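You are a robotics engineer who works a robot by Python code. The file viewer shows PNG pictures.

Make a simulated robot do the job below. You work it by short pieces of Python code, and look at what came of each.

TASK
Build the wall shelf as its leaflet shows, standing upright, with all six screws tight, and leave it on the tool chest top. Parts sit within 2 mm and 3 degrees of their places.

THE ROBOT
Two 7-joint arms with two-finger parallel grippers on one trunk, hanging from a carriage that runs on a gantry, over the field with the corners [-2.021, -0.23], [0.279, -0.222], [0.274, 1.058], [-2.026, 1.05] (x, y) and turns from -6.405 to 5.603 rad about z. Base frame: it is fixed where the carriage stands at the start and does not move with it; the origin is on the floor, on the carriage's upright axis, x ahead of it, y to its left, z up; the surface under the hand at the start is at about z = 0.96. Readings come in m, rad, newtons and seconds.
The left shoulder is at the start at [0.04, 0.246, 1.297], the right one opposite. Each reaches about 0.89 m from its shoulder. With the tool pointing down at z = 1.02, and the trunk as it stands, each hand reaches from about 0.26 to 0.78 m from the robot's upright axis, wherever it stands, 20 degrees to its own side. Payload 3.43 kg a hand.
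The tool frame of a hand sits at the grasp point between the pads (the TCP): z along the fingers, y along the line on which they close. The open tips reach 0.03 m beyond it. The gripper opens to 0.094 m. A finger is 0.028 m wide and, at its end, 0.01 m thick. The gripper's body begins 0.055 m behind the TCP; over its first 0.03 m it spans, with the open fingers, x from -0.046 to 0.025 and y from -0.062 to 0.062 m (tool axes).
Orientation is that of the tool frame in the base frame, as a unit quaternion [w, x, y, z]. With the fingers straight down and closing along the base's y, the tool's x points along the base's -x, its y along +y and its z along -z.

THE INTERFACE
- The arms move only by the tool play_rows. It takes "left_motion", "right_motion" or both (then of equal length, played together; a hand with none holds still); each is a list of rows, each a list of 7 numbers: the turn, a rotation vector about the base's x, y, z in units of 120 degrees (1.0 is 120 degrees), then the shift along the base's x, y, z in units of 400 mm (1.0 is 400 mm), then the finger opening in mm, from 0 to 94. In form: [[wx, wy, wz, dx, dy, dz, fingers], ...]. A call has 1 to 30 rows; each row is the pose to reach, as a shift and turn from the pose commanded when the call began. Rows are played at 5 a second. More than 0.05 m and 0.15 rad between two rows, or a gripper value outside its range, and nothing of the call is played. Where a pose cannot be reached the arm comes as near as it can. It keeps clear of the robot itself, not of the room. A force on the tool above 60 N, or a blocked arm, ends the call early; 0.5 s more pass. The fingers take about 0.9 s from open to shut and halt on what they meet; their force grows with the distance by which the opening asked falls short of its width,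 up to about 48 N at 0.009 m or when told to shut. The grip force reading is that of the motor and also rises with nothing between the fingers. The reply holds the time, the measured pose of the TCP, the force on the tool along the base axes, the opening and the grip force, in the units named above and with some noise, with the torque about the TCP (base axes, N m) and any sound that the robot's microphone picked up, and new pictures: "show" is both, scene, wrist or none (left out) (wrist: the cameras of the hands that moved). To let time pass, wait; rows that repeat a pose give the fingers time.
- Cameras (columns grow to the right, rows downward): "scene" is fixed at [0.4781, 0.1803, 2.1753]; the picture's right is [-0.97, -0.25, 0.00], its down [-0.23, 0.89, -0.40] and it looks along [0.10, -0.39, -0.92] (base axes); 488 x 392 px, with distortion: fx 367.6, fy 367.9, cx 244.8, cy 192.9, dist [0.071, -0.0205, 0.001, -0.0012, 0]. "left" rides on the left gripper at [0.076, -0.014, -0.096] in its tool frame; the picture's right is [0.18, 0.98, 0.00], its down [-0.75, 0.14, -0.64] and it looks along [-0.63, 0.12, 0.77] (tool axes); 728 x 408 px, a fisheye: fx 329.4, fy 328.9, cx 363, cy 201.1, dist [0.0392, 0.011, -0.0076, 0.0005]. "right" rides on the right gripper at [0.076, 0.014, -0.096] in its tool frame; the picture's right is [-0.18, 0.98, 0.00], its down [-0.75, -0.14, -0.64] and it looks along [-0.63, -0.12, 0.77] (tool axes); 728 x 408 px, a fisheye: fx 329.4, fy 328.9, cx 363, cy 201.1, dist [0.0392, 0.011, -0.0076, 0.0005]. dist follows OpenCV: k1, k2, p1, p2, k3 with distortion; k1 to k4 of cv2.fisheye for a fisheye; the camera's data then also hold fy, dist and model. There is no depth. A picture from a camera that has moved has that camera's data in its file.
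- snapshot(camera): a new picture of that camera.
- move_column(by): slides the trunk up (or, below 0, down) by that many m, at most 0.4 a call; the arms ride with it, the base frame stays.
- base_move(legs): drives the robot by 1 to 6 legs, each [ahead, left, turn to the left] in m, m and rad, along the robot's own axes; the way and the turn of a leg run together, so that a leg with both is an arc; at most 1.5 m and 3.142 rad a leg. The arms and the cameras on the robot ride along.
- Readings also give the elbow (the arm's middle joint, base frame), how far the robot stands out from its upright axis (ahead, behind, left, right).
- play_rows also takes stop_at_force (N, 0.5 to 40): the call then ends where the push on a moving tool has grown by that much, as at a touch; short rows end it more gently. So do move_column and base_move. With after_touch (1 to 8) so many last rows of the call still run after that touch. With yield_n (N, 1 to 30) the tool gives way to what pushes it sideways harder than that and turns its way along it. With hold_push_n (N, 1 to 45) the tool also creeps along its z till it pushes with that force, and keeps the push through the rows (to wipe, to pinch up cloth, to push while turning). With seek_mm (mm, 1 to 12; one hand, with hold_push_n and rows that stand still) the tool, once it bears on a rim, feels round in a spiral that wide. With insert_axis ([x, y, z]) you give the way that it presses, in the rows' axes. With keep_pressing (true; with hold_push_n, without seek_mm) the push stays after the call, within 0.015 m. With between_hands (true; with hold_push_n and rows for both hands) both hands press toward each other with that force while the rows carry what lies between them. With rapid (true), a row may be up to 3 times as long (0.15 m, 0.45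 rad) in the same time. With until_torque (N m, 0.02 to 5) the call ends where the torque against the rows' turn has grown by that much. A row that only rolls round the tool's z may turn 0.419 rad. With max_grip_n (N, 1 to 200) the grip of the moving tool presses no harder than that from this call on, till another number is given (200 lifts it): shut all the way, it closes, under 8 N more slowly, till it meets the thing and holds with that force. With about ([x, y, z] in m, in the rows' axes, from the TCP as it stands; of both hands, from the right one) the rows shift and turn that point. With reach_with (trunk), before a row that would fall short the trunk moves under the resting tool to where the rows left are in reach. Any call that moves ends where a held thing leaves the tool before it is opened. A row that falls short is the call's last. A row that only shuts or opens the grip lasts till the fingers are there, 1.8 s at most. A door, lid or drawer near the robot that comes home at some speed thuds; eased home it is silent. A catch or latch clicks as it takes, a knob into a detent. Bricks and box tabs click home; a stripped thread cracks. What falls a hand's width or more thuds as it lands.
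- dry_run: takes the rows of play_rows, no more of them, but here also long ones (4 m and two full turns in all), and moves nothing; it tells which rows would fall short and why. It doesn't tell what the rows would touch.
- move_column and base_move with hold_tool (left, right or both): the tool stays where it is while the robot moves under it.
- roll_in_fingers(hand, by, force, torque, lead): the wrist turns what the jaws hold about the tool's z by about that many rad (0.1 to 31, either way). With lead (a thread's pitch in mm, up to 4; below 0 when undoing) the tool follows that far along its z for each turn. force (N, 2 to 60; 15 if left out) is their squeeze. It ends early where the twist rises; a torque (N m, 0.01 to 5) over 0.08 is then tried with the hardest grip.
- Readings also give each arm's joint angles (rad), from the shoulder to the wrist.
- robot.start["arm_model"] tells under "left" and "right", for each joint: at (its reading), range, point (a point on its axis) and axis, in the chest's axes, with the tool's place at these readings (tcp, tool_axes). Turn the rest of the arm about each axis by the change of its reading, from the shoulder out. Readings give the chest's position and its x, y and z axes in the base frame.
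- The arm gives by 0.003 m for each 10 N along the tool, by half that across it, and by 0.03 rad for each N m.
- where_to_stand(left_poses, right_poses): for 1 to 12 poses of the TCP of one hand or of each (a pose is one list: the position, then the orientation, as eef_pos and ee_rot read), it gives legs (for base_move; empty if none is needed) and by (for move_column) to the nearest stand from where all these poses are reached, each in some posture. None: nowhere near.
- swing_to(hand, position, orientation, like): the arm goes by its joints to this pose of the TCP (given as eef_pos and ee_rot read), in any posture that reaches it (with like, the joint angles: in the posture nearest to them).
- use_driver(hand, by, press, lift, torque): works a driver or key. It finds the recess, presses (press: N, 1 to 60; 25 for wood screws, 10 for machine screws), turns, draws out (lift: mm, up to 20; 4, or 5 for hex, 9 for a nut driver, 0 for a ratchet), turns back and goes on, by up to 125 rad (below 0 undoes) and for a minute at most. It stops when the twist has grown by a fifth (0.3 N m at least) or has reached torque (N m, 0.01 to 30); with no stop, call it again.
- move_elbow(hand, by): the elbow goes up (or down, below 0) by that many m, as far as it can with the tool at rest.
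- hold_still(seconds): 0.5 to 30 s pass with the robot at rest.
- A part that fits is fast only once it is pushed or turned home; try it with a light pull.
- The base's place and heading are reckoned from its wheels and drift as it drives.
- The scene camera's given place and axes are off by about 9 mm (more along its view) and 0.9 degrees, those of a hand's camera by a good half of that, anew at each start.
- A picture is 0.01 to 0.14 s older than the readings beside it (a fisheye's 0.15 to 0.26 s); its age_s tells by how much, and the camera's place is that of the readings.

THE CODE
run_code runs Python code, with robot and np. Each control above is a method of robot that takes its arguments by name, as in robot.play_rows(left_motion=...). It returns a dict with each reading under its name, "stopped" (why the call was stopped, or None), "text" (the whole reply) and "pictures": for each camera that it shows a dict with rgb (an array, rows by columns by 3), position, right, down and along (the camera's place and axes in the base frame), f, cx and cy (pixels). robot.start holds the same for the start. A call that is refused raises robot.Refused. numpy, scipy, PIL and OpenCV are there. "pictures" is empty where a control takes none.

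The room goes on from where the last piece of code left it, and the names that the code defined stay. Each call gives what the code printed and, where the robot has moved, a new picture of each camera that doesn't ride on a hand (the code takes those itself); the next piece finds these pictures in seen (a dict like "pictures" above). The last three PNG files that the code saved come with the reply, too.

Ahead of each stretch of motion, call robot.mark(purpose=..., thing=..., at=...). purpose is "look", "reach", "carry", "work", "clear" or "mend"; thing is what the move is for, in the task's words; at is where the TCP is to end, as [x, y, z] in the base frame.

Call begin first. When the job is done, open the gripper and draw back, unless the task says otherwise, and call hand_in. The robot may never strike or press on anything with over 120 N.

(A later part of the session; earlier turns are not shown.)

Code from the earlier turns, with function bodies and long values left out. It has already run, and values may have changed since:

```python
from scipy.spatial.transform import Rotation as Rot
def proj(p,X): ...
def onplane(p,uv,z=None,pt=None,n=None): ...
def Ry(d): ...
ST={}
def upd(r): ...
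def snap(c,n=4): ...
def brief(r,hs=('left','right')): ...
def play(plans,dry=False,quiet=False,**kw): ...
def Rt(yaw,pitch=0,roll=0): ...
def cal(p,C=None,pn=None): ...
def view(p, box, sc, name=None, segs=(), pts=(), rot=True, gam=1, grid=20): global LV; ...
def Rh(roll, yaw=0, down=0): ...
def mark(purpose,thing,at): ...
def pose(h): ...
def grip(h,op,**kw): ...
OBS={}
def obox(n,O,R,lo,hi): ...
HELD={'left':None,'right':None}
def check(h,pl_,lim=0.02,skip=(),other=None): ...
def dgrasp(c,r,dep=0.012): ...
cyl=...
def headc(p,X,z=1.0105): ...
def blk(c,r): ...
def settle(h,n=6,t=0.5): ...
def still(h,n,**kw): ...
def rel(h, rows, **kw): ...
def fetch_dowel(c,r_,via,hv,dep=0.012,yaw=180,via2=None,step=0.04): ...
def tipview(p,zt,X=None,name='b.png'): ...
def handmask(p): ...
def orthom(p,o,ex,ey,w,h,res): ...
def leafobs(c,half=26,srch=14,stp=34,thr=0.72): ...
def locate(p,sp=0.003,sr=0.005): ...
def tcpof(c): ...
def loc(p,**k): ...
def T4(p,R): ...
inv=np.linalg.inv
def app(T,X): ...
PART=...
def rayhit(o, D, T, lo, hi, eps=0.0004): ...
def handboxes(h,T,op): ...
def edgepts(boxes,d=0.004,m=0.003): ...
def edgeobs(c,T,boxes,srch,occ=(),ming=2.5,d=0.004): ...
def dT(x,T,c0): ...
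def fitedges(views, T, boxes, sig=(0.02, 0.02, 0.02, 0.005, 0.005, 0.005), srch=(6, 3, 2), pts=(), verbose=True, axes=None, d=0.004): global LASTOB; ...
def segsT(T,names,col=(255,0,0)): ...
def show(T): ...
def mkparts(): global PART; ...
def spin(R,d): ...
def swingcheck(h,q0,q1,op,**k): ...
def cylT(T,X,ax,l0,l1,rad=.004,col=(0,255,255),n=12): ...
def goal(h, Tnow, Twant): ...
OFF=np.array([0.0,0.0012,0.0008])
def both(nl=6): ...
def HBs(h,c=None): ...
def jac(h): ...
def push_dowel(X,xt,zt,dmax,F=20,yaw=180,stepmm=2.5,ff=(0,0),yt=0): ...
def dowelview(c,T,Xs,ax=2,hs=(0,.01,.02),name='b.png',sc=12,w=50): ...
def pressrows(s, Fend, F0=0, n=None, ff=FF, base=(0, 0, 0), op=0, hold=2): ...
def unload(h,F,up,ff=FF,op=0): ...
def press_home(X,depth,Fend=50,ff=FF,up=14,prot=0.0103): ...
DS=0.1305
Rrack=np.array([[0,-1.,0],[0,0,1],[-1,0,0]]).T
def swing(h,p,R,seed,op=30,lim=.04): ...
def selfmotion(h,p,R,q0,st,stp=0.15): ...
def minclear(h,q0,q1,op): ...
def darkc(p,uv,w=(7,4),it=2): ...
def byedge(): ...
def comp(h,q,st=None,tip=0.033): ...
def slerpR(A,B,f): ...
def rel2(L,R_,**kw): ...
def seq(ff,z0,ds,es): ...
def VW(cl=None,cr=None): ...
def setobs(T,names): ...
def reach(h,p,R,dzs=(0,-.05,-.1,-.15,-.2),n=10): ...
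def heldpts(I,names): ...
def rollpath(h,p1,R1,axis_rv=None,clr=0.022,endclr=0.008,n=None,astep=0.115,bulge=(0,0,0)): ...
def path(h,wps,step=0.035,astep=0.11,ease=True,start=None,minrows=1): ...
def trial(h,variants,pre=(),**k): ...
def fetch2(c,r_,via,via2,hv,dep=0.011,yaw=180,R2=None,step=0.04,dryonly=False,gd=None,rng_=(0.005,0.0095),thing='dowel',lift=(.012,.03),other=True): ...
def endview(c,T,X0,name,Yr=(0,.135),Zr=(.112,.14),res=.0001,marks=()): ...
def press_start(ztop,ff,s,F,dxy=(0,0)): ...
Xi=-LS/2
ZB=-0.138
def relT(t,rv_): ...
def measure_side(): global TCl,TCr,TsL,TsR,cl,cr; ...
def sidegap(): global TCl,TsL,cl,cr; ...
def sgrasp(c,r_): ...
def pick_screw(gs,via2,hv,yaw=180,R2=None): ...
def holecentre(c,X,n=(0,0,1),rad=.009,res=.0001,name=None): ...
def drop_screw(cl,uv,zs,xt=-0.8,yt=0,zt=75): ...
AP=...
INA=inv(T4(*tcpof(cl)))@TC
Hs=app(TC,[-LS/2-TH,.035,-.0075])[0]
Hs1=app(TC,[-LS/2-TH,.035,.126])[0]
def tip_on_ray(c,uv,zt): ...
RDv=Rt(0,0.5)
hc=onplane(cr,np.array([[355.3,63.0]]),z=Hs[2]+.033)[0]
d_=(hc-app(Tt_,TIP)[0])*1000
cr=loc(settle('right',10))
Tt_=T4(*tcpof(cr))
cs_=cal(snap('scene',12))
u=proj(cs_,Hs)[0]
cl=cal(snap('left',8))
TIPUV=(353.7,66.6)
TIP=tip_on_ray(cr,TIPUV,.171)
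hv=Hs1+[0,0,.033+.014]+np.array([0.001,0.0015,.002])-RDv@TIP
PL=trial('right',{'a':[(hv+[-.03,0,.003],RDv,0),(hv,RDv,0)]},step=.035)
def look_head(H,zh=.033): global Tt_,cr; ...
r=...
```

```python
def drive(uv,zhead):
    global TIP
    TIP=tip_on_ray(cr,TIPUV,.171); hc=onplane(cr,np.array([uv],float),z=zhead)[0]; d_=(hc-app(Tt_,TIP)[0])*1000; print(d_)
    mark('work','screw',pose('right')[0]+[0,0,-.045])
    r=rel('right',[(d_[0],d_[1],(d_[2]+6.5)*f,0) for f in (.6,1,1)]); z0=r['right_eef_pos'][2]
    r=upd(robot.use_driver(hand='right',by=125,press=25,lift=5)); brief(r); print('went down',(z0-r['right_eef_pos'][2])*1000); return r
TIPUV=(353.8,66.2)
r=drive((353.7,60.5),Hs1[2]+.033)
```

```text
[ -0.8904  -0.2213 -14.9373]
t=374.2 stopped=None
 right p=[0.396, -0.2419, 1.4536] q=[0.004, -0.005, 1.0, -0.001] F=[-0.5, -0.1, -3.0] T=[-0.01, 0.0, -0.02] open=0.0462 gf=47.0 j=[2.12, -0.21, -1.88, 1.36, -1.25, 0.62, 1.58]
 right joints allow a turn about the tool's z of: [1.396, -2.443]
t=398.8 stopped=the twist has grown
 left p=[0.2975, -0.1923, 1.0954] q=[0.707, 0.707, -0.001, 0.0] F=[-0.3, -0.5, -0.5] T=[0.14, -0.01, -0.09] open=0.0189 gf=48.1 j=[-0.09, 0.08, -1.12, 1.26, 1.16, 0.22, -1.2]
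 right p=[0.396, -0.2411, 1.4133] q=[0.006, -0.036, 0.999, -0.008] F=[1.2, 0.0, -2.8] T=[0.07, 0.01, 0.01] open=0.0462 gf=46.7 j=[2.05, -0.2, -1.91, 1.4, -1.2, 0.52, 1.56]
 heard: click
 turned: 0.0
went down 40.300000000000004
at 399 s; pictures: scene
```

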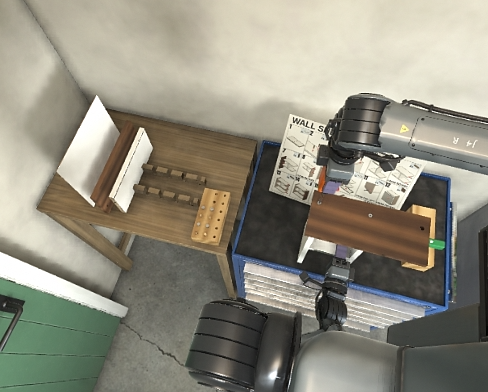

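```python
OBS.pop('scr1')
pk=np.array([0.0,-0.27,1.42]); mark('clear','electric driver',pk)
r=rel('right',[(0,0,d,0) for d in (4,12,28)])
cr=loc(settle('right',8))
view(cr,(325,35,385,105),8,'b.png',gam=.8,grid=10,segs=cyl(Hs1,Hs1[2],Hs1[2],rad=.005,col=(0,255,0))[:12],pts=[np.array(TIPUV)])
PL=trial('right',{'a':[(np.array([.30,-.25,1.455]),RDv,0),(np.array([.10,-.265,1.45]),RDv,0),(pk,RDv,0)]},step=.042)
if PL is not None:
    r=play({'right':PL})
    cl,cr=both(); TC=fitedges([(cl,[])],T4(*tcpof(cl))@INA,AP,sig=(.004,.004,.02,.003,.003,.002)); show(TC); INA=inv(T4(*tcpof(cl)))@TC; show(INA)
    view(cr,(130,0,600,330),2.4,'a.png',segs=segsT(TC,['top','mid','s1']))
    HELD['left']=heldpts(INA,['mid','div','top','s1']); setobs(TC,[])
    TF=T4([0.33,-0.279,0.958+.149],Ry(-90)); M=TF@inv(INA); pF_,RF_=M[:3,3]+pose('left')[0]-tcpof(cl)[0],M[:3,:3]; print(pF_)
    PL=rollpath('left',pF_,RF_,axis_rv=[0,np.pi,0],astep=.125); print([round(a[0][2],3) for a in PL]); 
    p0,R0=pose('left'); PL=[(p0+[0,0,.006],R0,0),(p0+[0,0,.016],R0,0)]+[(np.r_[a[0][:2],max(a[0][2],p0[2]+.022) if i<10 else a[0][2]],a[1],a[2]) for i,a in enumerate(PL)]
    check('left',PL[2:],other=('right',pose('right'),46),lim=.04); play({'left':PL},dry=True)
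```

```text
t=399.9 stopped=None
 right p=[0.3946, -0.2409, 1.4406] q=[0.008, -0.04, 0.999, -0.012] F=[0.5, 0.4, -3.5] T=[0.03, 0.01, 0.01] open=0.0462 gf=47.1 j=[2.1, -0.19, -1.88, 1.4, -1.24, 0.56, 1.54]
 right joints allow a turn about the tool's z of: [1.571, -2.618]
located right 166 0.04 [-2.1 -0.9  2.7 -0.4  1.6 -1.4]
a dry(11 rows): every row is in reach
rows 11 close: {}
t=403.1 stopped=None
 right p=[0.0004, -0.2692, 1.4199] q=[0.003, 0.0, 1.0, 0.004] F=[-0.1, 0.6, -3.4] T=[0.02, 0.01, -0.02] open=0.0462 gf=47.0 j=[2.28, 0.75, -2.26, 1.92, -1.24, 0.42, 1.07]
 right joints allow a turn about the tool's z of: [1.92, -4.014]
located left 33 0.05 [-2.   2.6 -3.3  2.4  0.8 -3.3]
no leaflet 0
delta (mrad,mm) [ -2.3   4.7 -14.3  -0.4   0.7  -0.4] sd [0.32 0.28 0.84 0.05 0.05 0.03] [(257, 0.3)]
[ 0.2686 -0.2773  1.0918] rotvec deg [ 0.99 89.99 -1.04]
[-0.0316 -0.      0.0873] rotvec deg [-68.44  68.33 -69.71]
[ 0.2981 -0.1922  1.1101]
[np.float64(1.118), np.float64(1.126), np.float64(1.136), np.float64(1.143), np.float64(1.147), np.float64(1.15), np.float64(1.151), np.float64(1.152), np.float64(1.154), np.float64(1.155), np.float64(1.156), np.float64(1.157), np.float64(1.159), np.float64(1.16), np.float64(1.161), np.float64(1.163), np.float64(1.164), np.float64(1.165), np.float64(1.167), np.float64(1.168), np.float64(1.169), np.float64(1.169), np.float64(1.166), np.float64(1.161), np.float64(1.153), np.float64(1.142), np.float64(1.126), np.float64(1.118)]
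rows 28 close: {('held', 'mat'): (0.011, 27), ('held', 'rimF'): (0.0226, 27)}
dry(30 rows): left hand would fall short: row 30 (row 30: joint 5, 7 at its end (1 is at the shoulder); short by 0.001 m and 1.239 rad; another posture of the arm reaches the last pose; with reach_with the robot looks for a place from which the rows are in reach)
at 404 s; pictures: scene, b.png, a.png
```

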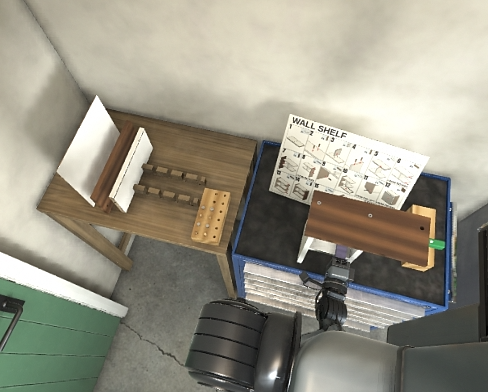

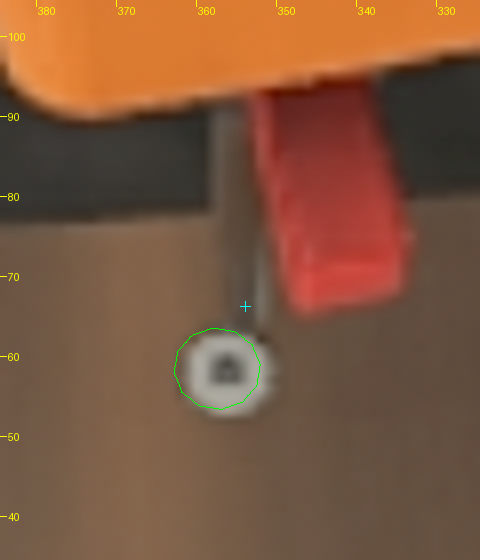

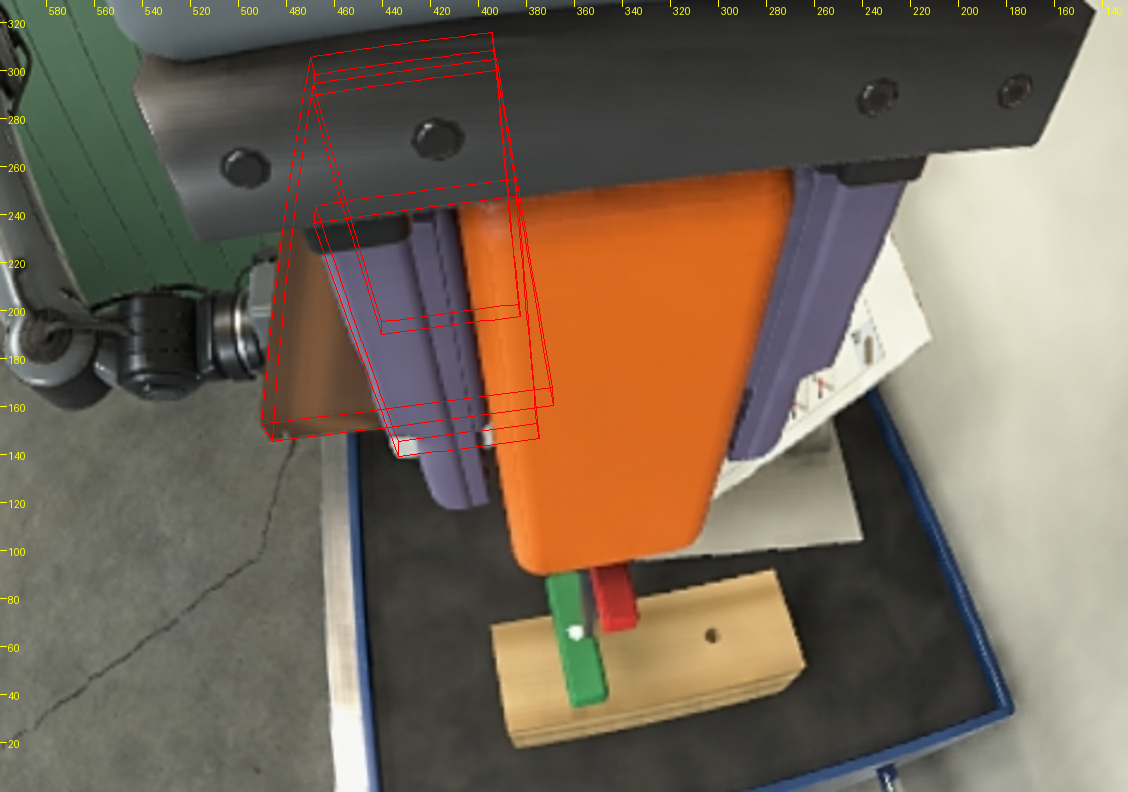

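```python
def torows(ps,p0,R0):
    out=[]; prev=np.zeros(3)
    for p,R,o in ps:
        v=Rot.from_matrix(R@R0.T).as_rotvec(); n=np.linalg.norm(v)
        if n>1.5:
            alt=v*(1-2*np.pi/n)
            if np.linalg.norm(alt-prev)<np.linalg.norm(v-prev): v=alt
        prev=v; out.append([float(x) for x in np.r_[v/np.radians(120),(p-p0)/0.4,np.clip(o,0,94)]])
    return out
d=play({'left':PL},dry=True)
if 'short' not in d['text']:
    mark('carry','shelf frame',pF_)
    r=play({'left':PL[:3]+[PL[2]]}); 
    c=cal(settle('left')); print(ST['left_mean force'],ST['left_ft_torque'])
    Tn=fitedges([(c,[])],T4(*tcpof(c))@INA,AP,sig=(.01,.01,.02,.003,.003,.002)); show(inv(T4(*tcpof(c)))@Tn); show(INA)
```

```text
dry(30 rows): every row is in reach
t=405.5 stopped=None
 left p=[0.2971, -0.1926, 1.1181] q=[0.707, 0.707, 0.015, -0.013] F=[-0.2, -0.1, -12.0] T=[0.29, 0.14, -0.01] open=0.0189 gf=48.4 j=[-0.1, 0.11, -1.13, 1.37, 1.16, 0.18, -1.24]
 left joints allow a turn about the tool's z of: [1.92, -3.142]
[0.19, 0.41, -12.1] [0.3, 0.17, -0.01]
delta (mrad,mm) [ 0.5  0.5 -0.1 -0.  -0.  -0. ] sd [0.32 0.29 0.84 0.05 0.04 0.04] [(257, 0.29)]
[-0.0316 -0.0001  0.0873] rotvec deg [-68.4   68.36 -69.71]
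[-0.0316 -0.      0.0873] rotvec deg [-68.44  68.33 -69.71]
at 406 s; pictures: scene
```

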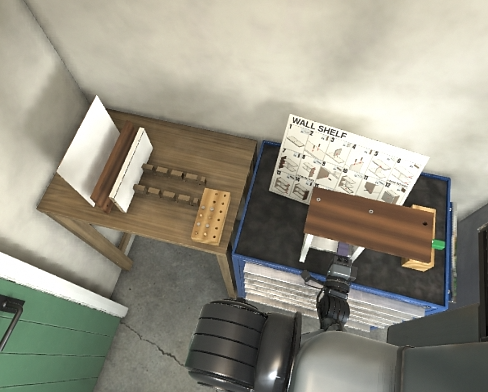

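```python
r=play({'left':PL[3:]+[PL[-1]]})
cl=loc(settle('left')); print(ST['left_mean force'],ST['left_ft_torque'])
Tn=fitedges([(cl,[])],T4(*tcpof(cl))@INA,AP,sig=(.03,.03,.03,.003,.003,.003)); show(inv(T4(*tcpof(cl)))@Tn); show(inv(TF)@Tn)
view(cl,(60,0,680,330),2,'a.png',segs=segsT(Tn,['top','mid','div','s1']))
```

```text
t=412.1 stopped=None
 left p=[0.2984, -0.1941, 1.1203] q=[-0.008, 0.003, 0.709, -0.705] F=[-0.3, -0.5, -10.7] T=[0.23, -0.17, -0.02] open=0.0189 gf=48.0 j=[-0.4, -0.1, -0.58, 1.52, 0.53, 0.44, 1.49]
 left joints allow a turn about the tool's z of: [5.061, -0.349]
located left 65 0.04 [ 5.7 -0.2  1.9 -2.6  0.5 -1.7]
[-0.02, -0.04, -11.71] [0.25, -0.14, 0.01]
delta (mrad,mm) [ 5.   2.9 -6.8 -0.4 -0.  -0.1] sd [0.42 0.31 1.08 0.05 0.06 0.04] [(238, 0.47)]
[-0.0308  0.0004  0.0873] rotvec deg [-68.86  68.6  -69.86]
[ 0.0086 -0.0022  0.0043] rotvec deg [ 0.04  0.31 -0.84]
at 413 s; pictures: scene, a.png
```

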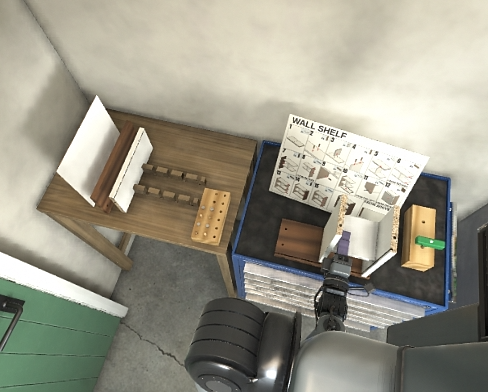

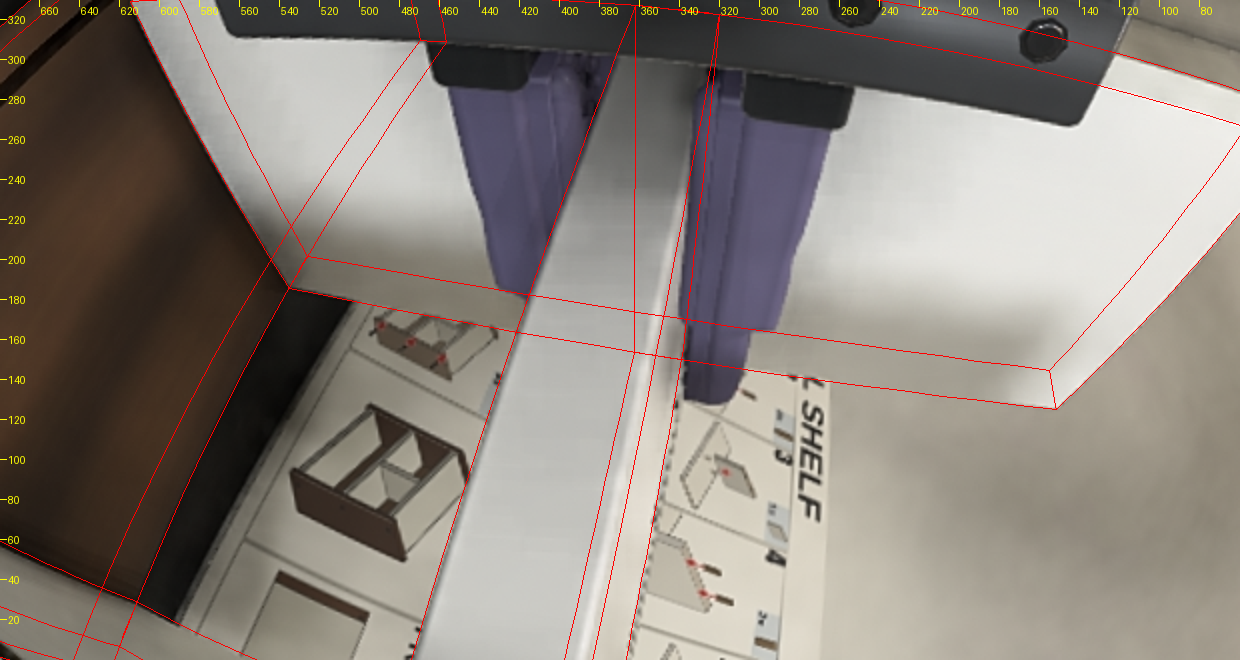

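```python
r=rel('left',[(0,0,-d,0) for d in (3,6,8.5,11,13,13,13)])
```

```text
t=414.1 stopped=None
 left p=[0.2981, -0.1933, 1.11] q=[0.005, -0.004, -0.705, 0.709] F=[0.1, 4.7, -1.7] T=[0.13, -0.31, 0.05] open=0.0189 gf=48.1 j=[-0.39, -0.11, -0.57, 1.46, 0.53, 0.48, 1.5]
 left_mean force: [0.0, 4.36, -2.49]
 right_mean force: [0.2, 0.14, -3.61]
 left joints allow a turn about the tool's z of: [5.061, -0.349]
at 414 s; pictures: scene
```

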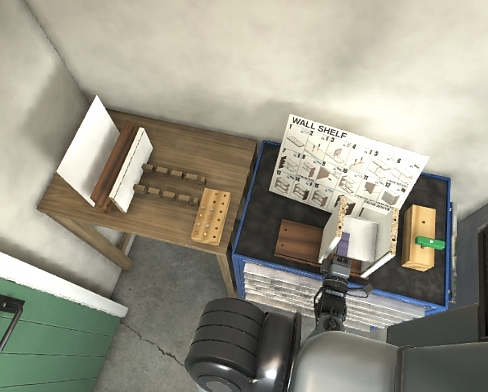

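```python
r=rel('left',[(0,1.2,-1,0)]*2)
cl=loc(settle('left')); print(ST['left_mean force'],ST['left_ft_torque'])
TF1=fitedges([(cl,[])],T4(*tcpof(cl))@INA,AP,sig=(.01,.01,.02,.003,.003,.003)); show(TF1)
TF1=T4(TF1[:3,3],Ry(-90)); HELD['left']=None; setobs(TF1,['mid','div','top','s1'])
tp,tR=pose('left'); mark('clear','shelf frame',tp+[0,.08,0]); r=grip('left',42)
H9=app(TF1,[Xi,.0903,ZB])[0]; H9[2]=0.9728; print(H9); hv=H9+OFF+[0,0,.049+.010]
via=[(tp+[0,.085,0.002],tR,42),(np.array([.42,-.10,1.13]),Rh(35,-30,5),30),(np.array([.56,-.15,1.15]),Rh(0,-75,35),20),(np.array([.69,-.2,1.11]),Rt(180,10),20)]
p=fetch2(1,2,via,[(np.array([.66,-.205,1.095]),Rt(180)),(np.array([.54,-.193,1.075]),Rt(180)),(hv+[.012,0,.012],Rt(180))],hv,gd=dgrasp(1,2,.011)+[0,.001,0])
if p is not None:
    cl=loc(p); Tt_=T4(*tcpof(cl)); TF2=fitedges([(cl,[])],TF1,AP,sig=(.003,.003,.02,.003,.003,.001)); show(TF2); byedge()
    view(cl,(200,0,520,260),3.5,'a.png',segs=segsT(TF2,['s1','mid']))
    view(cl,(335,112,385,182),12,'b.png',gam=.55,segs=cylT(Tt_,[0,0,0],2,.0495,.0495,rad=.003,col=(255,0,0))[:12]+cylT(Tt_,[0,0,0],2,.0195,.0195,rad=.003,col=(255,0,0))[:12]+cylT(TF2,[Xi,.0903,ZB],0,0,0,rad=.00425,col=(0,255,0)),grid=10)
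```

```text
t=414.6 stopped=None
 left p=[0.2981, -0.1933, 1.1099] q=[0.006, -0.003, -0.705, 0.709] F=[0.7, 1.5, 2.6] T=[0.79, -0.3, -0.37] open=0.0189 gf=47.8 j=[-0.39, -0.11, -0.57, 1.46, 0.53, 0.49, 1.5]
 left joints allow a turn about the tool's z of: [5.061, -0.349]
located left 64 0.05 [ 4.7  2.   1.9 -2.7  0.8  0.2]
[0.0, 1.89, 2.6] [-0.24, -0.21, 0.02]
delta (mrad,mm) [  5.2   0.2 -10.5  -0.4  -0.    0.2] sd [0.44 0.42 1.35 0.06 0.07 0.05] [(250, 0.51)]
[ 0.325  -0.2803  1.1068] rotvec deg [  0.14 -89.9   -0.3 ]
t=417.4 stopped=None
 left p=[0.2971, -0.1922, 1.1093] q=[-0.007, 0.004, 0.709, -0.705] F=[0.1, 0.4, -0.8] T=[-0.03, 0.01, -0.01] open=0.0418 gf=0.0 j=[-0.4, -0.11, -0.57, 1.47, 0.52, 0.48, 1.5]
 left_mean force: [-0.21, -0.27, -1.86]
 right_mean force: [0.11, 0.17, -3.02]
 left joints allow a turn about the tool's z of: [5.061, -0.349]
[ 0.463  -0.19    0.9728]
rows 43 close: {('tip', 'mid'): (0.0126, 0), ('tip', 'div'): (0.0107, 0), ('fing', 'mid'): (0.0126, 0), ('fing', 'div'): (0.0107, 0)}
dry(43 rows): every row is in reach
t=425.5 stopped=None
 left p=[0.7154, -0.2099, 1.0352] q=[0.001, 1.0, 0.002, 0.001] F=[-0.7, 0.6, 8.6] T=[0.05, 0.07, -0.03] open=0.006 gf=48.1 j=[0.57, 0.99, -1.02, 1.33, -1.11, -0.39, 0.09]
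 left_mean force: [-1.09, 1.85, 9.44]
 right_mean force: [0.03, 0.27, -3.33]
 left joints allow a turn about the tool's z of: [3.316, -6.283]
grasp err [ 0.201  -0.4914 -0.1805]
t=428.1 stopped=None
 left p=[0.4627, -0.1883, 1.0295] q=[-0.001, 1.0, -0.001, 0.001] F=[-0.1, 0.4, 0.3] T=[0.01, -0.02, -0.01] open=0.006 gf=48.1 j=[0.64, 0.61, -1.19, 1.52, -1.26, -0.7, 0.64]
 left joints allow a turn about the tool's z of: [4.189, -2.618]
located left 31 0.05 [ 0.6 -0.7  0.7  0.8 -0.7 -0.7]
delta (mrad,mm) [ 1.4  1.  -0.3 -0.4  0.1 -1.2] sd [2.88 2.31 1.27 0.27 0.36 0.3 ] [(116, 0.09)]
[ 0.3245 -0.2802  1.1055] rotvec deg [  0.05 -89.95  -0.07]
   left {36: (3, 0.09), 38: (3, 0.18), 40: (30, -0.05), 41: (31, -0.02), 46: (24, -0.01), 47: (25, -0.01)}
at 429 s; pictures: scene, a.png, b.png
```

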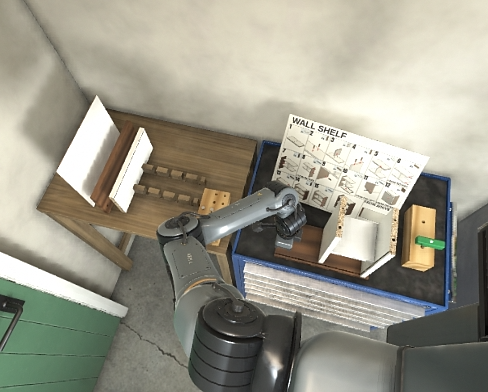

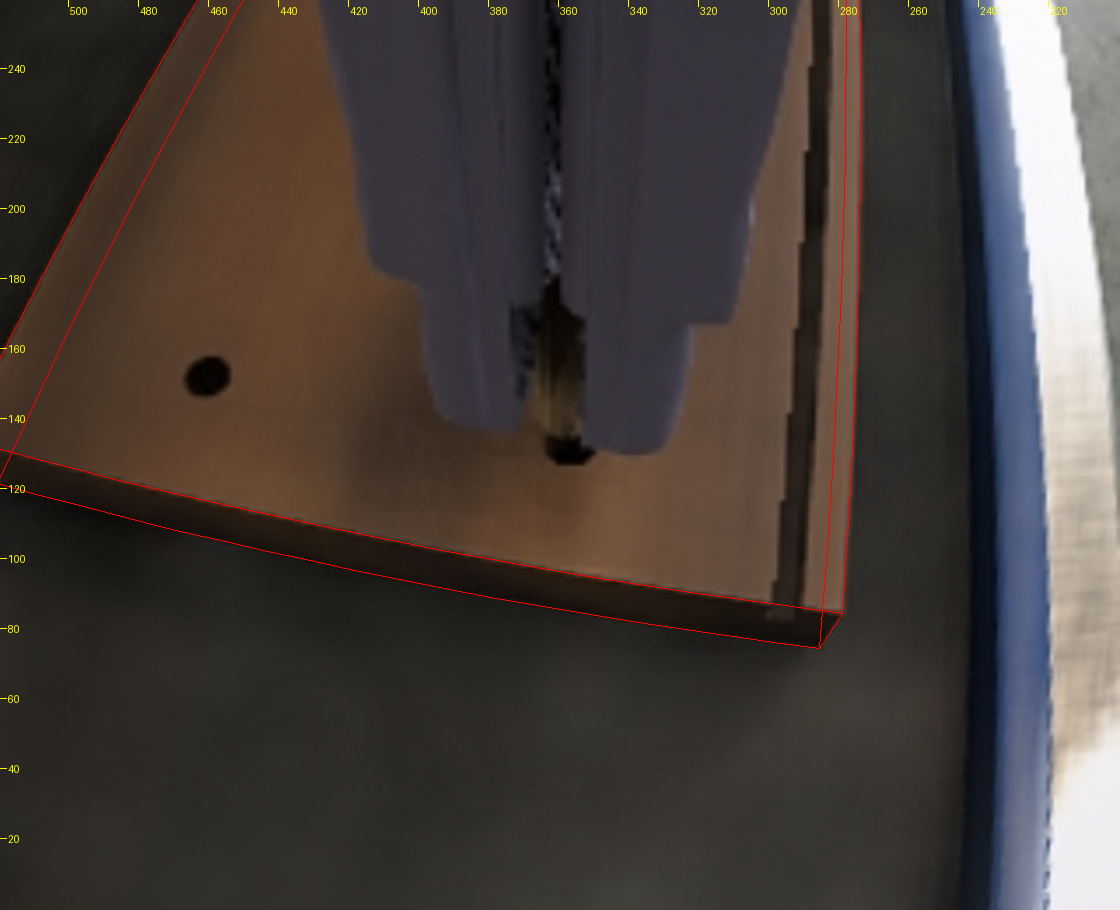

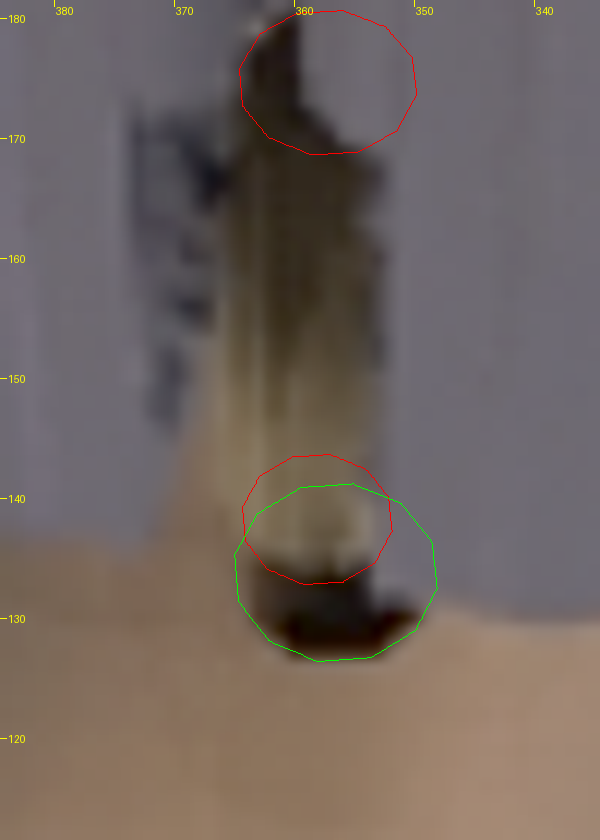

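```python
H9=app(TF2,[Xi,.0903,ZB])[0]; ht=app(inv(Tt_),H9)[0]*1000; print(H9,ht)
d_=Tt_[:3,:3]@np.array([ht[0]-0.0,ht[1],0]); gap=ht[2]-48; z0=pose('left')[0][2]
mark('work','dowel',pose('left')[0]-[0,0,.018]); ff=(.1,.36)
rows=[(d_[0],d_[1],-gap*.4,0),(d_[0],d_[1],-gap+1.5,0)]+[(d_[0]+ff[0]*.48*max(0,d-2),d_[1]+ff[1]*.48*max(0,d-2),-gap-d,0) for d in np.arange(1,25,2.5)]
r=rel('left',rows,stop_at_force=24)
print('depth',(z0-pose('left')[0][2])*1000-gap)
cl=loc(settle('left')); Tt_=T4(*tcpof(cl)); print(ST['left_mean force'],app(inv(Tt_),H9)[0]*1000)
view(cl,(335,122,385,192),12,'b.png',gam=.55,segs=cylT(TF2,[Xi,.0903,ZB],0,.02,.02,rad=.003,col=(255,0,0))+cylT(TF2,[Xi,.0903,ZB],0,0,0,rad=.00425,col=(0,255,0)),grid=10)
```

```text
[ 0.4624 -0.1898  0.9714] [-1.842  -0.5396 57.1066]
t=431.4 stopped=stopped in row 11 (left hand): the force on the tool changed by as much as was asked; the commanded pose now lies on the row's line, as far along as the tool got
 left p=[0.4605, -0.1853, 1.0104] q=[-0.001, 1.0, -0.001, 0.001] F=[-1.0, -0.2, 0.7] T=[-0.06, 0.0, 0.0] open=0.006 gf=48.0 j=[0.62, 0.6, -1.21, 1.48, -1.19, -0.7, 0.58]
 left joints allow a turn about the tool's z of: [4.189, -5.585]
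 stopped in row 11 (left hand): the force on the tool changed by as much as was asked; the commanded pose now lies on the row's line, as far along as the tool got
depth 9.57876651556429
located left 20 0.05 [ 0.3  0.9  0.   0.5 -2.  -0.7]
[-0.25, -0.96, -0.34] [-0.606   1.8821 38.2081]
at 432 s; pictures: scene, b.png
```

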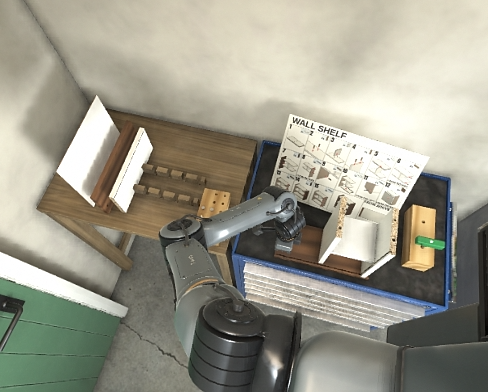

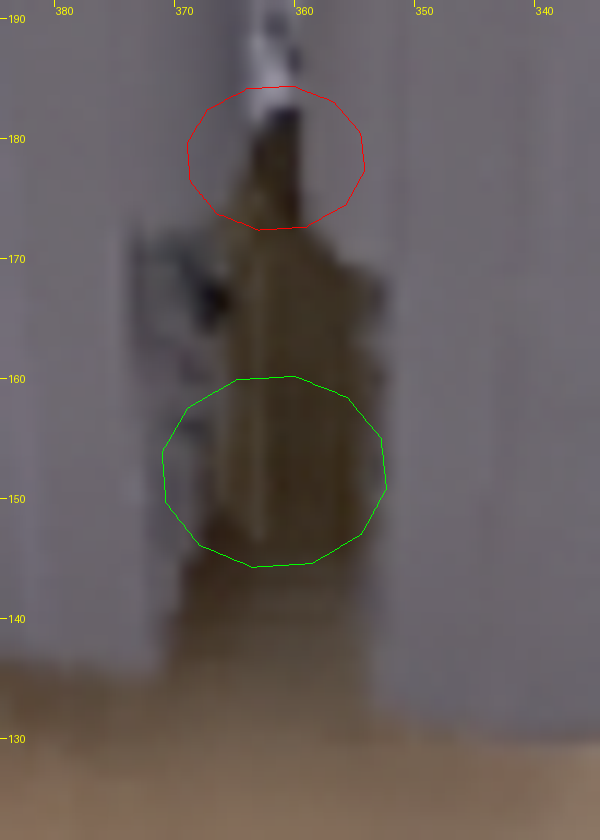

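```python
mark('clear','dowel',pose('left')[0]+[0,0,.05]); r=grip('left',26)
r=rel('left',[(0,0,12,26),(3,0,32,26),(10,0,50,30)])
cl=loc(settle('left',8)); TF3=fitedges([(cl,[])],TF2,AP,sig=(.003,.003,.02,.003,.003,.001)); show(TF3); byedge(); cl9=cl
dowelview(cl,TF3,[np.array([Xi,.0903,ZB])],ax=0,hs=(0,.019),name='a.png',sc=11,w=35)
Tb=T4(np.array([1.019,-0.304,0.9645])-Rrack@np.array([0,0,ZB]),Rrack); print(Rrack)
for beta,X in ((0,-.06),(0,0),(10,-.03),(20,0),(-10,-.08)):
    R=Rt(270,beta); pgs=app(Tb,[X,DS,ZB])[0]+R[:,2]*.02
    M=TF3@inv(Tb)@T4(pgs,R); print(beta,X,pgs,M[:3,3]); reach('left',pgs,R,dzs=(0,-.12,-.22),n=14); print('   place'); reach('left',M[:3,3],M[:3,:3],dzs=(0,-.12,-.22),n=14)
```

```text
t=433.1 stopped=None
 left p=[0.4604, -0.1848, 1.0101] q=[-0.001, 1.0, -0.001, 0.001] F=[0.0, 0.0, 0.0] T=[0.0, -0.02, -0.01] open=0.026 gf=0.0 j=[0.62, 0.6, -1.21, 1.48, -1.19, -0.7, 0.58]
 left_mean force: [-0.52, -0.04, -0.46]
 right_mean force: [-0.05, -0.16, -2.98]
 left joints allow a turn about the tool's z of: [4.189, -5.585]
t=434.3 stopped=None
 left p=[0.4704, -0.1876, 1.0604] q=[0.0, 1.0, -0.001, 0.0] F=[0.0, 0.1, -0.2] T=[0.01, -0.04, 0.04] open=0.0301 gf=0.2 j=[0.7, 0.67, -1.22, 1.63, -1.33, -0.66, 0.74]
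 left joints allow a turn about the tool's z of: [4.014, -2.269]
located left 51 0.06 [-0.1  1.3  2.1  1.  -1.6 -0.4]
delta (mrad,mm) [0.9 1.1 8.3 0.1 1.  0.2] sd [2.93 1.76 1.7  0.2  0.36 0.21] [(103, 0.13)]
[ 0.3252 -0.2792  1.1056] rotvec deg [  0.46 -89.88   0.26]
   left {28: (12, 0.04), 36: (3, -0.09), 38: (3, 0.29), 40: (26, -0.09), 41: (31, -0.04), 46: (17, 0.0), 47: (11, -0.13)}
[[ 0.  0. -1.]
 [-1.  0.  0.]
 [ 0.  1.  0.]]
0 -0.06 [ 1.019 -0.244  1.075] [ 0.4622 -0.1675  1.0456]
   (0, None)
   (-0.12, (np.float64(0.42), [0.67, 0.67, 0.67, 0.68, -0.18, -1.59, -0.73]))
   (-0.22, (np.float64(0.25), [0.89, 0.82, 0.71, 0.53, -1.08, -1.75, 0.05]))
   place
   (0, (np.float64(0.62), [-0.37, 0.22, -0.58, 1.38, 0.73, 0.51, 0.38]))
   (-0.12, (np.float64(0.63), [-0.48, 0.41, -0.65, 1.88, 0.78, 0.23, 0.22]))
   (-0.22, (np.float64(0.29), [-0.49, 0.55, -0.73, 2.22, 0.88, 0.02, 0.07]))
0 0 [ 1.019 -0.304  1.075] [ 0.4623 -0.1676  1.1056]
   (0, None)
   (-0.12, None)
   (-0.22, (np.float64(0.36), [1.0, 0.74, 0.41, 0.49, -0.07, -1.65, -0.76]))
   place
   (0, (np.float64(0.7), [-0.43, 0.33, -0.64, 1.65, 0.77, 0.35, 0.31]))
   (-0.12, (np.float64(0.42), [-0.5, 0.5, -0.69, 2.09, 0.83, 0.1, 0.14]))
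   (-0.22, (np.float64(0.12), [-0.4, 0.64, -0.84, 2.4, 1.01, -0.12, -0.03]))
10 -0.03 [ 1.019  -0.2775  1.0753] [ 0.4623 -0.1673  1.079 ]
   (0, None)
   (-0.12, (np.float64(0.53), [0.7, 0.63, 0.77, 0.67, -0.16, -1.47, -0.8]))
   (-0.22, (np.float64(0.33), [1.64, 1.0, -2.23, 0.44, -1.14, 0.63, 1.17]))
   place
   (0, (np.float64(0.58), [-0.39, 0.18, -0.53, 1.37, 0.73, 0.7, 0.37]))
   (-0.12, (np.float64(0.64), [-0.48, 0.4, -0.64, 1.88, 0.81, 0.4, 0.22]))
   (-0.22, (np.float64(0.3), [-0.49, 0.53, -0.71, 2.22, 0.87, 0.19, 0.07]))
20 0 [ 1.019  -0.3108  1.0762] [ 0.4623 -0.1665  1.1124]
   (0, None)
   (-0.12, (np.float64(0.61), [0.76, 0.6, 0.88, 0.64, -0.12, -1.35, -0.9]))
   (-0.22, (np.float64(0.4), [0.8, 0.59, 0.87, 0.88, -0.26, -1.6, -0.75]))
   place
   (0, (np.float64(0.54), [-0.39, 0.14, -0.47, 1.37, 0.72, 0.89, 0.36]))
   (-0.12, (np.float64(0.64), [-0.48, 0.36, -0.61, 1.87, 0.8, 0.57, 0.22]))
   (-0.22, (np.float64(0.3), [-0.49, 0.51, -0.68, 2.21, 0.84, 0.35, 0.07]))
-10 -0.08 [ 1.019  -0.2205  1.0753] [ 0.4621 -0.1672  1.0221]
   (0, None)
   (-0.12, (np.float64(0.34), [0.69, 0.72, 0.53, 0.61, -0.17, -1.67, -0.7]))
   (-0.22, (np.float64(0.08), [0.7, 0.73, 0.51, 0.86, 0.0, -1.93, -0.87]))
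   place
   (0, (np.float64(0.69), [-0.35, 0.29, -0.66, 1.42, 0.74, 0.28, 0.4]))
   (-0.12, (np.float64(0.6), [-0.44, 0.47, -0.72, 1.91, 0.81, 0.01, 0.24]))
   (-0.22, (np.float64(0.27), [-0.48, 0.56, -0.73, 2.25, 0.88, -0.18, 0.06]))
at 435 s; pictures: scene, a.png
```

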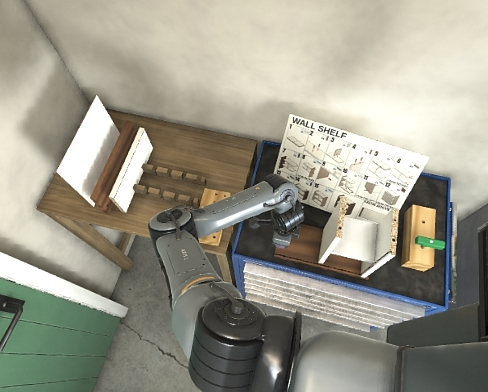

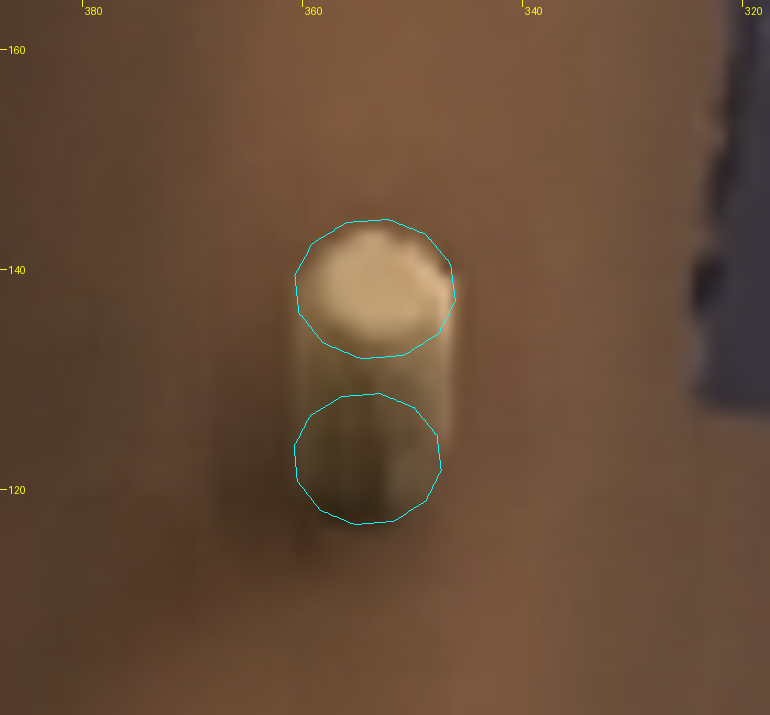

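```python
DZ=np.array([0,0,.16]); obox('dw1',TF3[:3,3],TF3[:3,:3],(Xi,.086,ZB-.004),(Xi+.02,.095,ZB+.004)); setobs(TF3,['mid','div','top','s1'])
reach('right',pk,RDv,dzs=(-.16,),n=20)
Rgb=Rt(270,6); pgb=app(Tb,[-.045,DS,ZB])[0]+Rgb[:,2]*.02; preb=pgb-Rgb[:,2]*.075; print(pgb,preb)
tp,tR=pose('left')
W=[(np.array([.56,-.19,1.12]),Rt(190,3),30),(np.array([.86,-.22,1.18]),Rt(245,10),35),(preb+[-.03,0,.015],Rt(266,7),40),(preb,Rgb,40)]
PLb=path('left',W,step=.04,astep=.13); check('left',PLb)
sh=lambda PL:[(a[0]+DZ,a[1],a[2]) for a in PL]
play({'left':path('left',[(tp+DZ,tR,30)])+sh(PLb+path('left',[(pgb,Rgb,40)],start=PLb[-1]))},dry=True)
```

```text
(-0.16, (np.float64(0.15), [2.67, 0.57, -2.41, 1.76, -1.32, 0.82, 0.92]))
[ 1.019  -0.2611  1.0751] [ 1.019  -0.2533  1.1497]
rows 16 close: {}
dry(26 rows): every row is in reach
at 435 s; pictures: scene
```

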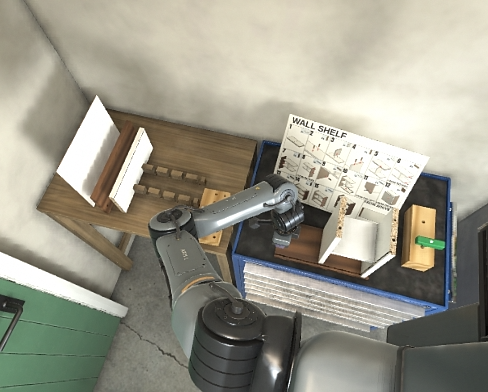

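```python
mark('reach','bottom panel',pgb)
r=upd(robot.move_column(by=-0.16,hold_tool='both')); brief(r); print(ST['chest position'])
if not r['stopped']:
    PLb=trial('left',{'a':W},step=.04,astep=.13)
    if PLb is not None:
        r=play({'left':PLb}); cl=cal(settle('left')); cs_=cal(snap('scene',8))
        Tb2=fitedges([(cl,[(I4 if False else np.eye(4),(1.06,-.46,.96),(1.09,-.15,1.095))])],Tb,[PART['bot']],sig=(.0003,.01,.02,.003,.004,.0005),srch=(8,4,2)); show(inv(Tb)@Tb2); byedge(); print(app(Tb2,[-.045,DS,ZB]))
        view(cl,(130,0,600,330),2.4,'a.png',segs=segsT(Tb2,['bot']))
```

```text
t=437.8 stopped=None
 left p=[0.4717, -0.186, 1.0612] q=[0.0, 1.0, -0.001, 0.0] F=[-0.7, -0.9, -0.1] T=[0.0, -0.02, -0.02] open=0.0301 gf=0.0 j=[1.3, 0.79, -1.6, 2.02, -1.46, -0.27, 1.22]
 right p=[0.0011, -0.2699, 1.4189] q=[0.003, 0.0, 1.0, 0.004] F=[0.4, -0.7, -2.8] T=[0.01, -0.01, 0.03] open=0.0462 gf=46.3 j=[2.57, 0.63, -2.26, 1.74, -1.46, 0.75, 0.88]
[0.2669, 0.1994, 1.4369]
a dry(16 rows): every row is in reach
rows 16 close: {}
t=442.2 stopped=None
 left p=[1.0185, -0.2535, 1.1511] q=[0.035, 0.706, 0.707, -0.036] F=[-0.5, -0.8, 0.4] T=[0.02, 0.02, 0.0] open=0.0401 gf=0.1 j=[1.66, 0.97, -2.2, 0.36, -1.31, 0.6, 1.03]
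 left joints allow a turn about the tool's z of: [4.189, -1.92]
delta (mrad,mm) [  0.  -17.1   2.   -0.5   2.5  19. ] sd [0.3  0.76 0.64 0.05 5.09 0.59] [(166, 0.27)]
[-0.0022  0.0166 -0.0006] rotvec deg [ 0.98  0.12 -0.  ]
   left {1: (48, -0.08), 2: (46, -0.01), 3: (45, -0.11), 7: (27, 0.52)}
[[ 1.0173 -0.2565  1.114 ]]
at 443 s; pictures: scene, a.png
```

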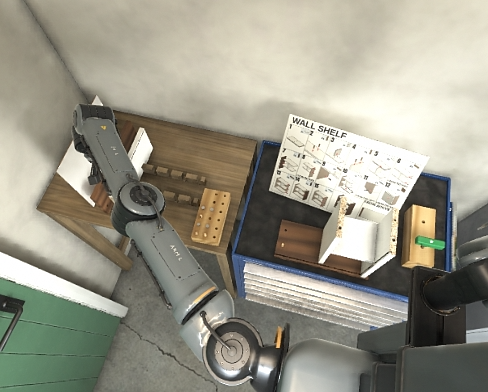

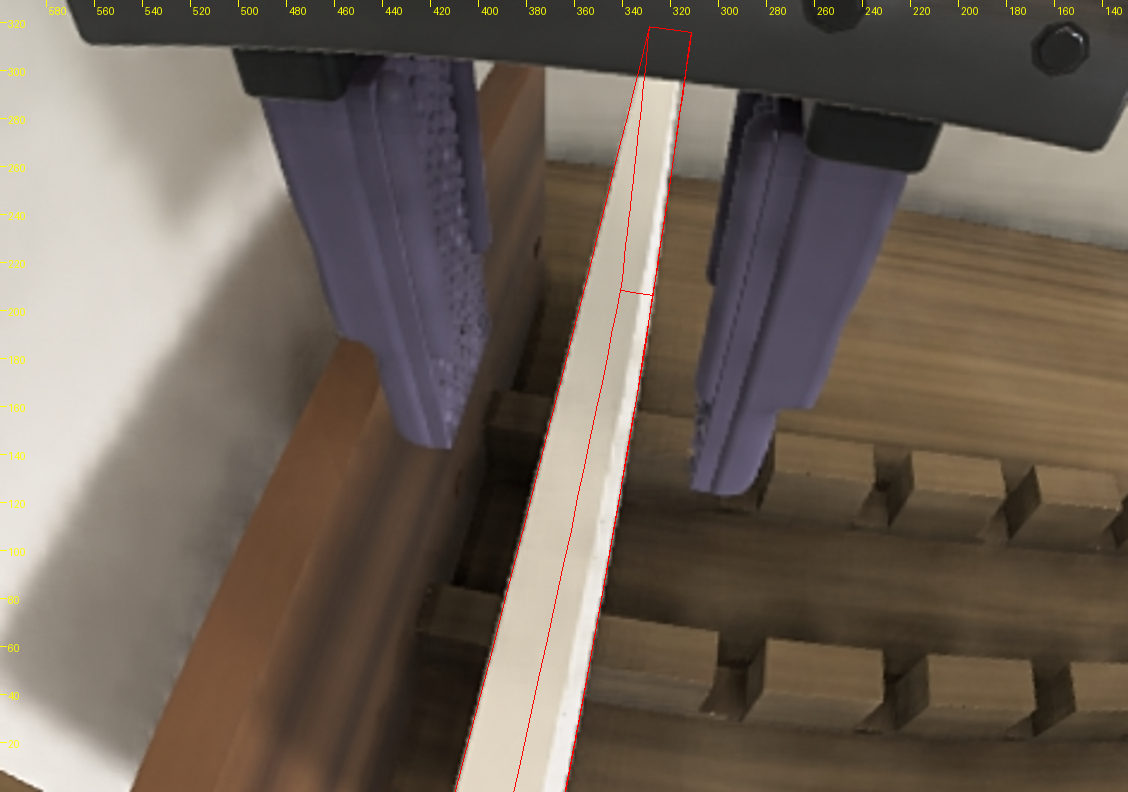

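```python
view(cl,(300,0,440,300),3.2,'a.png',segs=segsT(Tb,['bot']))
for uv in ((409.5,0),(331,298)): print(onplane(cl,np.array([uv],float),z=1.095))
```

```text
[[ 1.0274 -0.1924  1.095 ]]
[[ 1.0254 -0.4335  1.095 ]]
at 443 s; pictures: a.png
```

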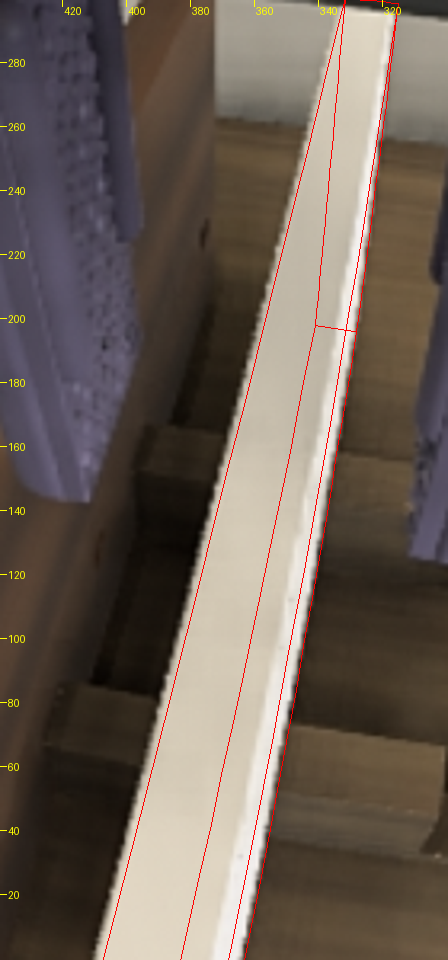

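```python
pgb=app(Tb,[-.045,DS,ZB])[0]+Rgb[:,2]*.02+[.0005,0,0]
PL=path('left',[(pgb,Rgb,34)],step=.025); check('left',PL,lim=.015,skip=('bot',))
r=play({'left':PL+[PL[-1],(pgb,Rgb,0)]})
p=settle('left'); c=cal(p); print(ST['left_mean force'],ST['left_ft_torque'])
view(c,(200,0,560,330),2.6,'a.png',segs=segsT(Tb,['bot']))
if .017<ST['left_opening']<.021 and abs(ST['left_mean force'][0])<5:
    INB=inv(T4(*pose('left')))@Tb; HELD['left']=heldpts(INB,['bot']); OBS.pop('bot')
    M=TF3@inv(INB); pB_,RB_=M[:3,3]+OFF,M[:3,:3]; mark('carry','bottom panel',pB_)
    fx=ST['left_mean force'][0]/3
    r=rel('left',[(fx*.7,0,4,0),(fx,0,12,0)])
    r=upd(robot.move_column(by=0.11,hold_tool='right')); brief(r)
```

```text
rows 5 close: {('fing', 's2'): (0.0137, 3)}
t=445.1 stopped=None
 left p=[1.0199, -0.262, 1.0743] q=[0.038, 0.706, 0.706, -0.039] F=[-0.1, 0.3, 1.0] T=[0.01, -0.03, 0.01] open=0.0193 gf=48.5 j=[1.44, 0.91, -2.29, 0.3, -1.03, 0.78, 1.24]
 left_mean force: [0.17, -0.01, 0.05]
 right_mean force: [0.09, -0.05, -3.08]
 left joints allow a turn about the tool's z of: [4.363, -1.745]
[-0.02, -0.03, 0.2] [-0.08, 0.05, -0.03]
t=446.4 stopped=None
 left p=[1.0176, -0.2605, 1.0864] q=[0.036, 0.706, 0.707, -0.035] F=[1.8, -0.7, -3.9] T=[0.08, -0.17, 0.03] open=0.0193 gf=47.7 j=[1.47, 0.92, -2.28, 0.3, -1.08, 0.76, 1.2]
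 left joints allow a turn about the tool's z of: [4.363, -1.745]
t=448.6 stopped=None
 left p=[1.0178, -0.2613, 1.1956] q=[0.037, 0.705, 0.707, -0.036] F=[-0.3, -0.7, -3.5] T=[0.13, 0.04, -0.02] open=0.0193 gf=47.8 j=[1.47, 0.92, -2.26, 0.3, -1.09, 0.74, 1.18]
 right p=[0.0006, -0.2698, 1.4196] q=[0.003, 0.0, 1.0, 0.004] F=[-0.1, 0.5, -2.5] T=[0.01, -0.02, 0.02] open=0.0462 gf=47.0 j=[2.41, 0.72, -2.28, 1.89, -1.28, 0.54, 1.04]
at 449 s; pictures: scene, a.png
```

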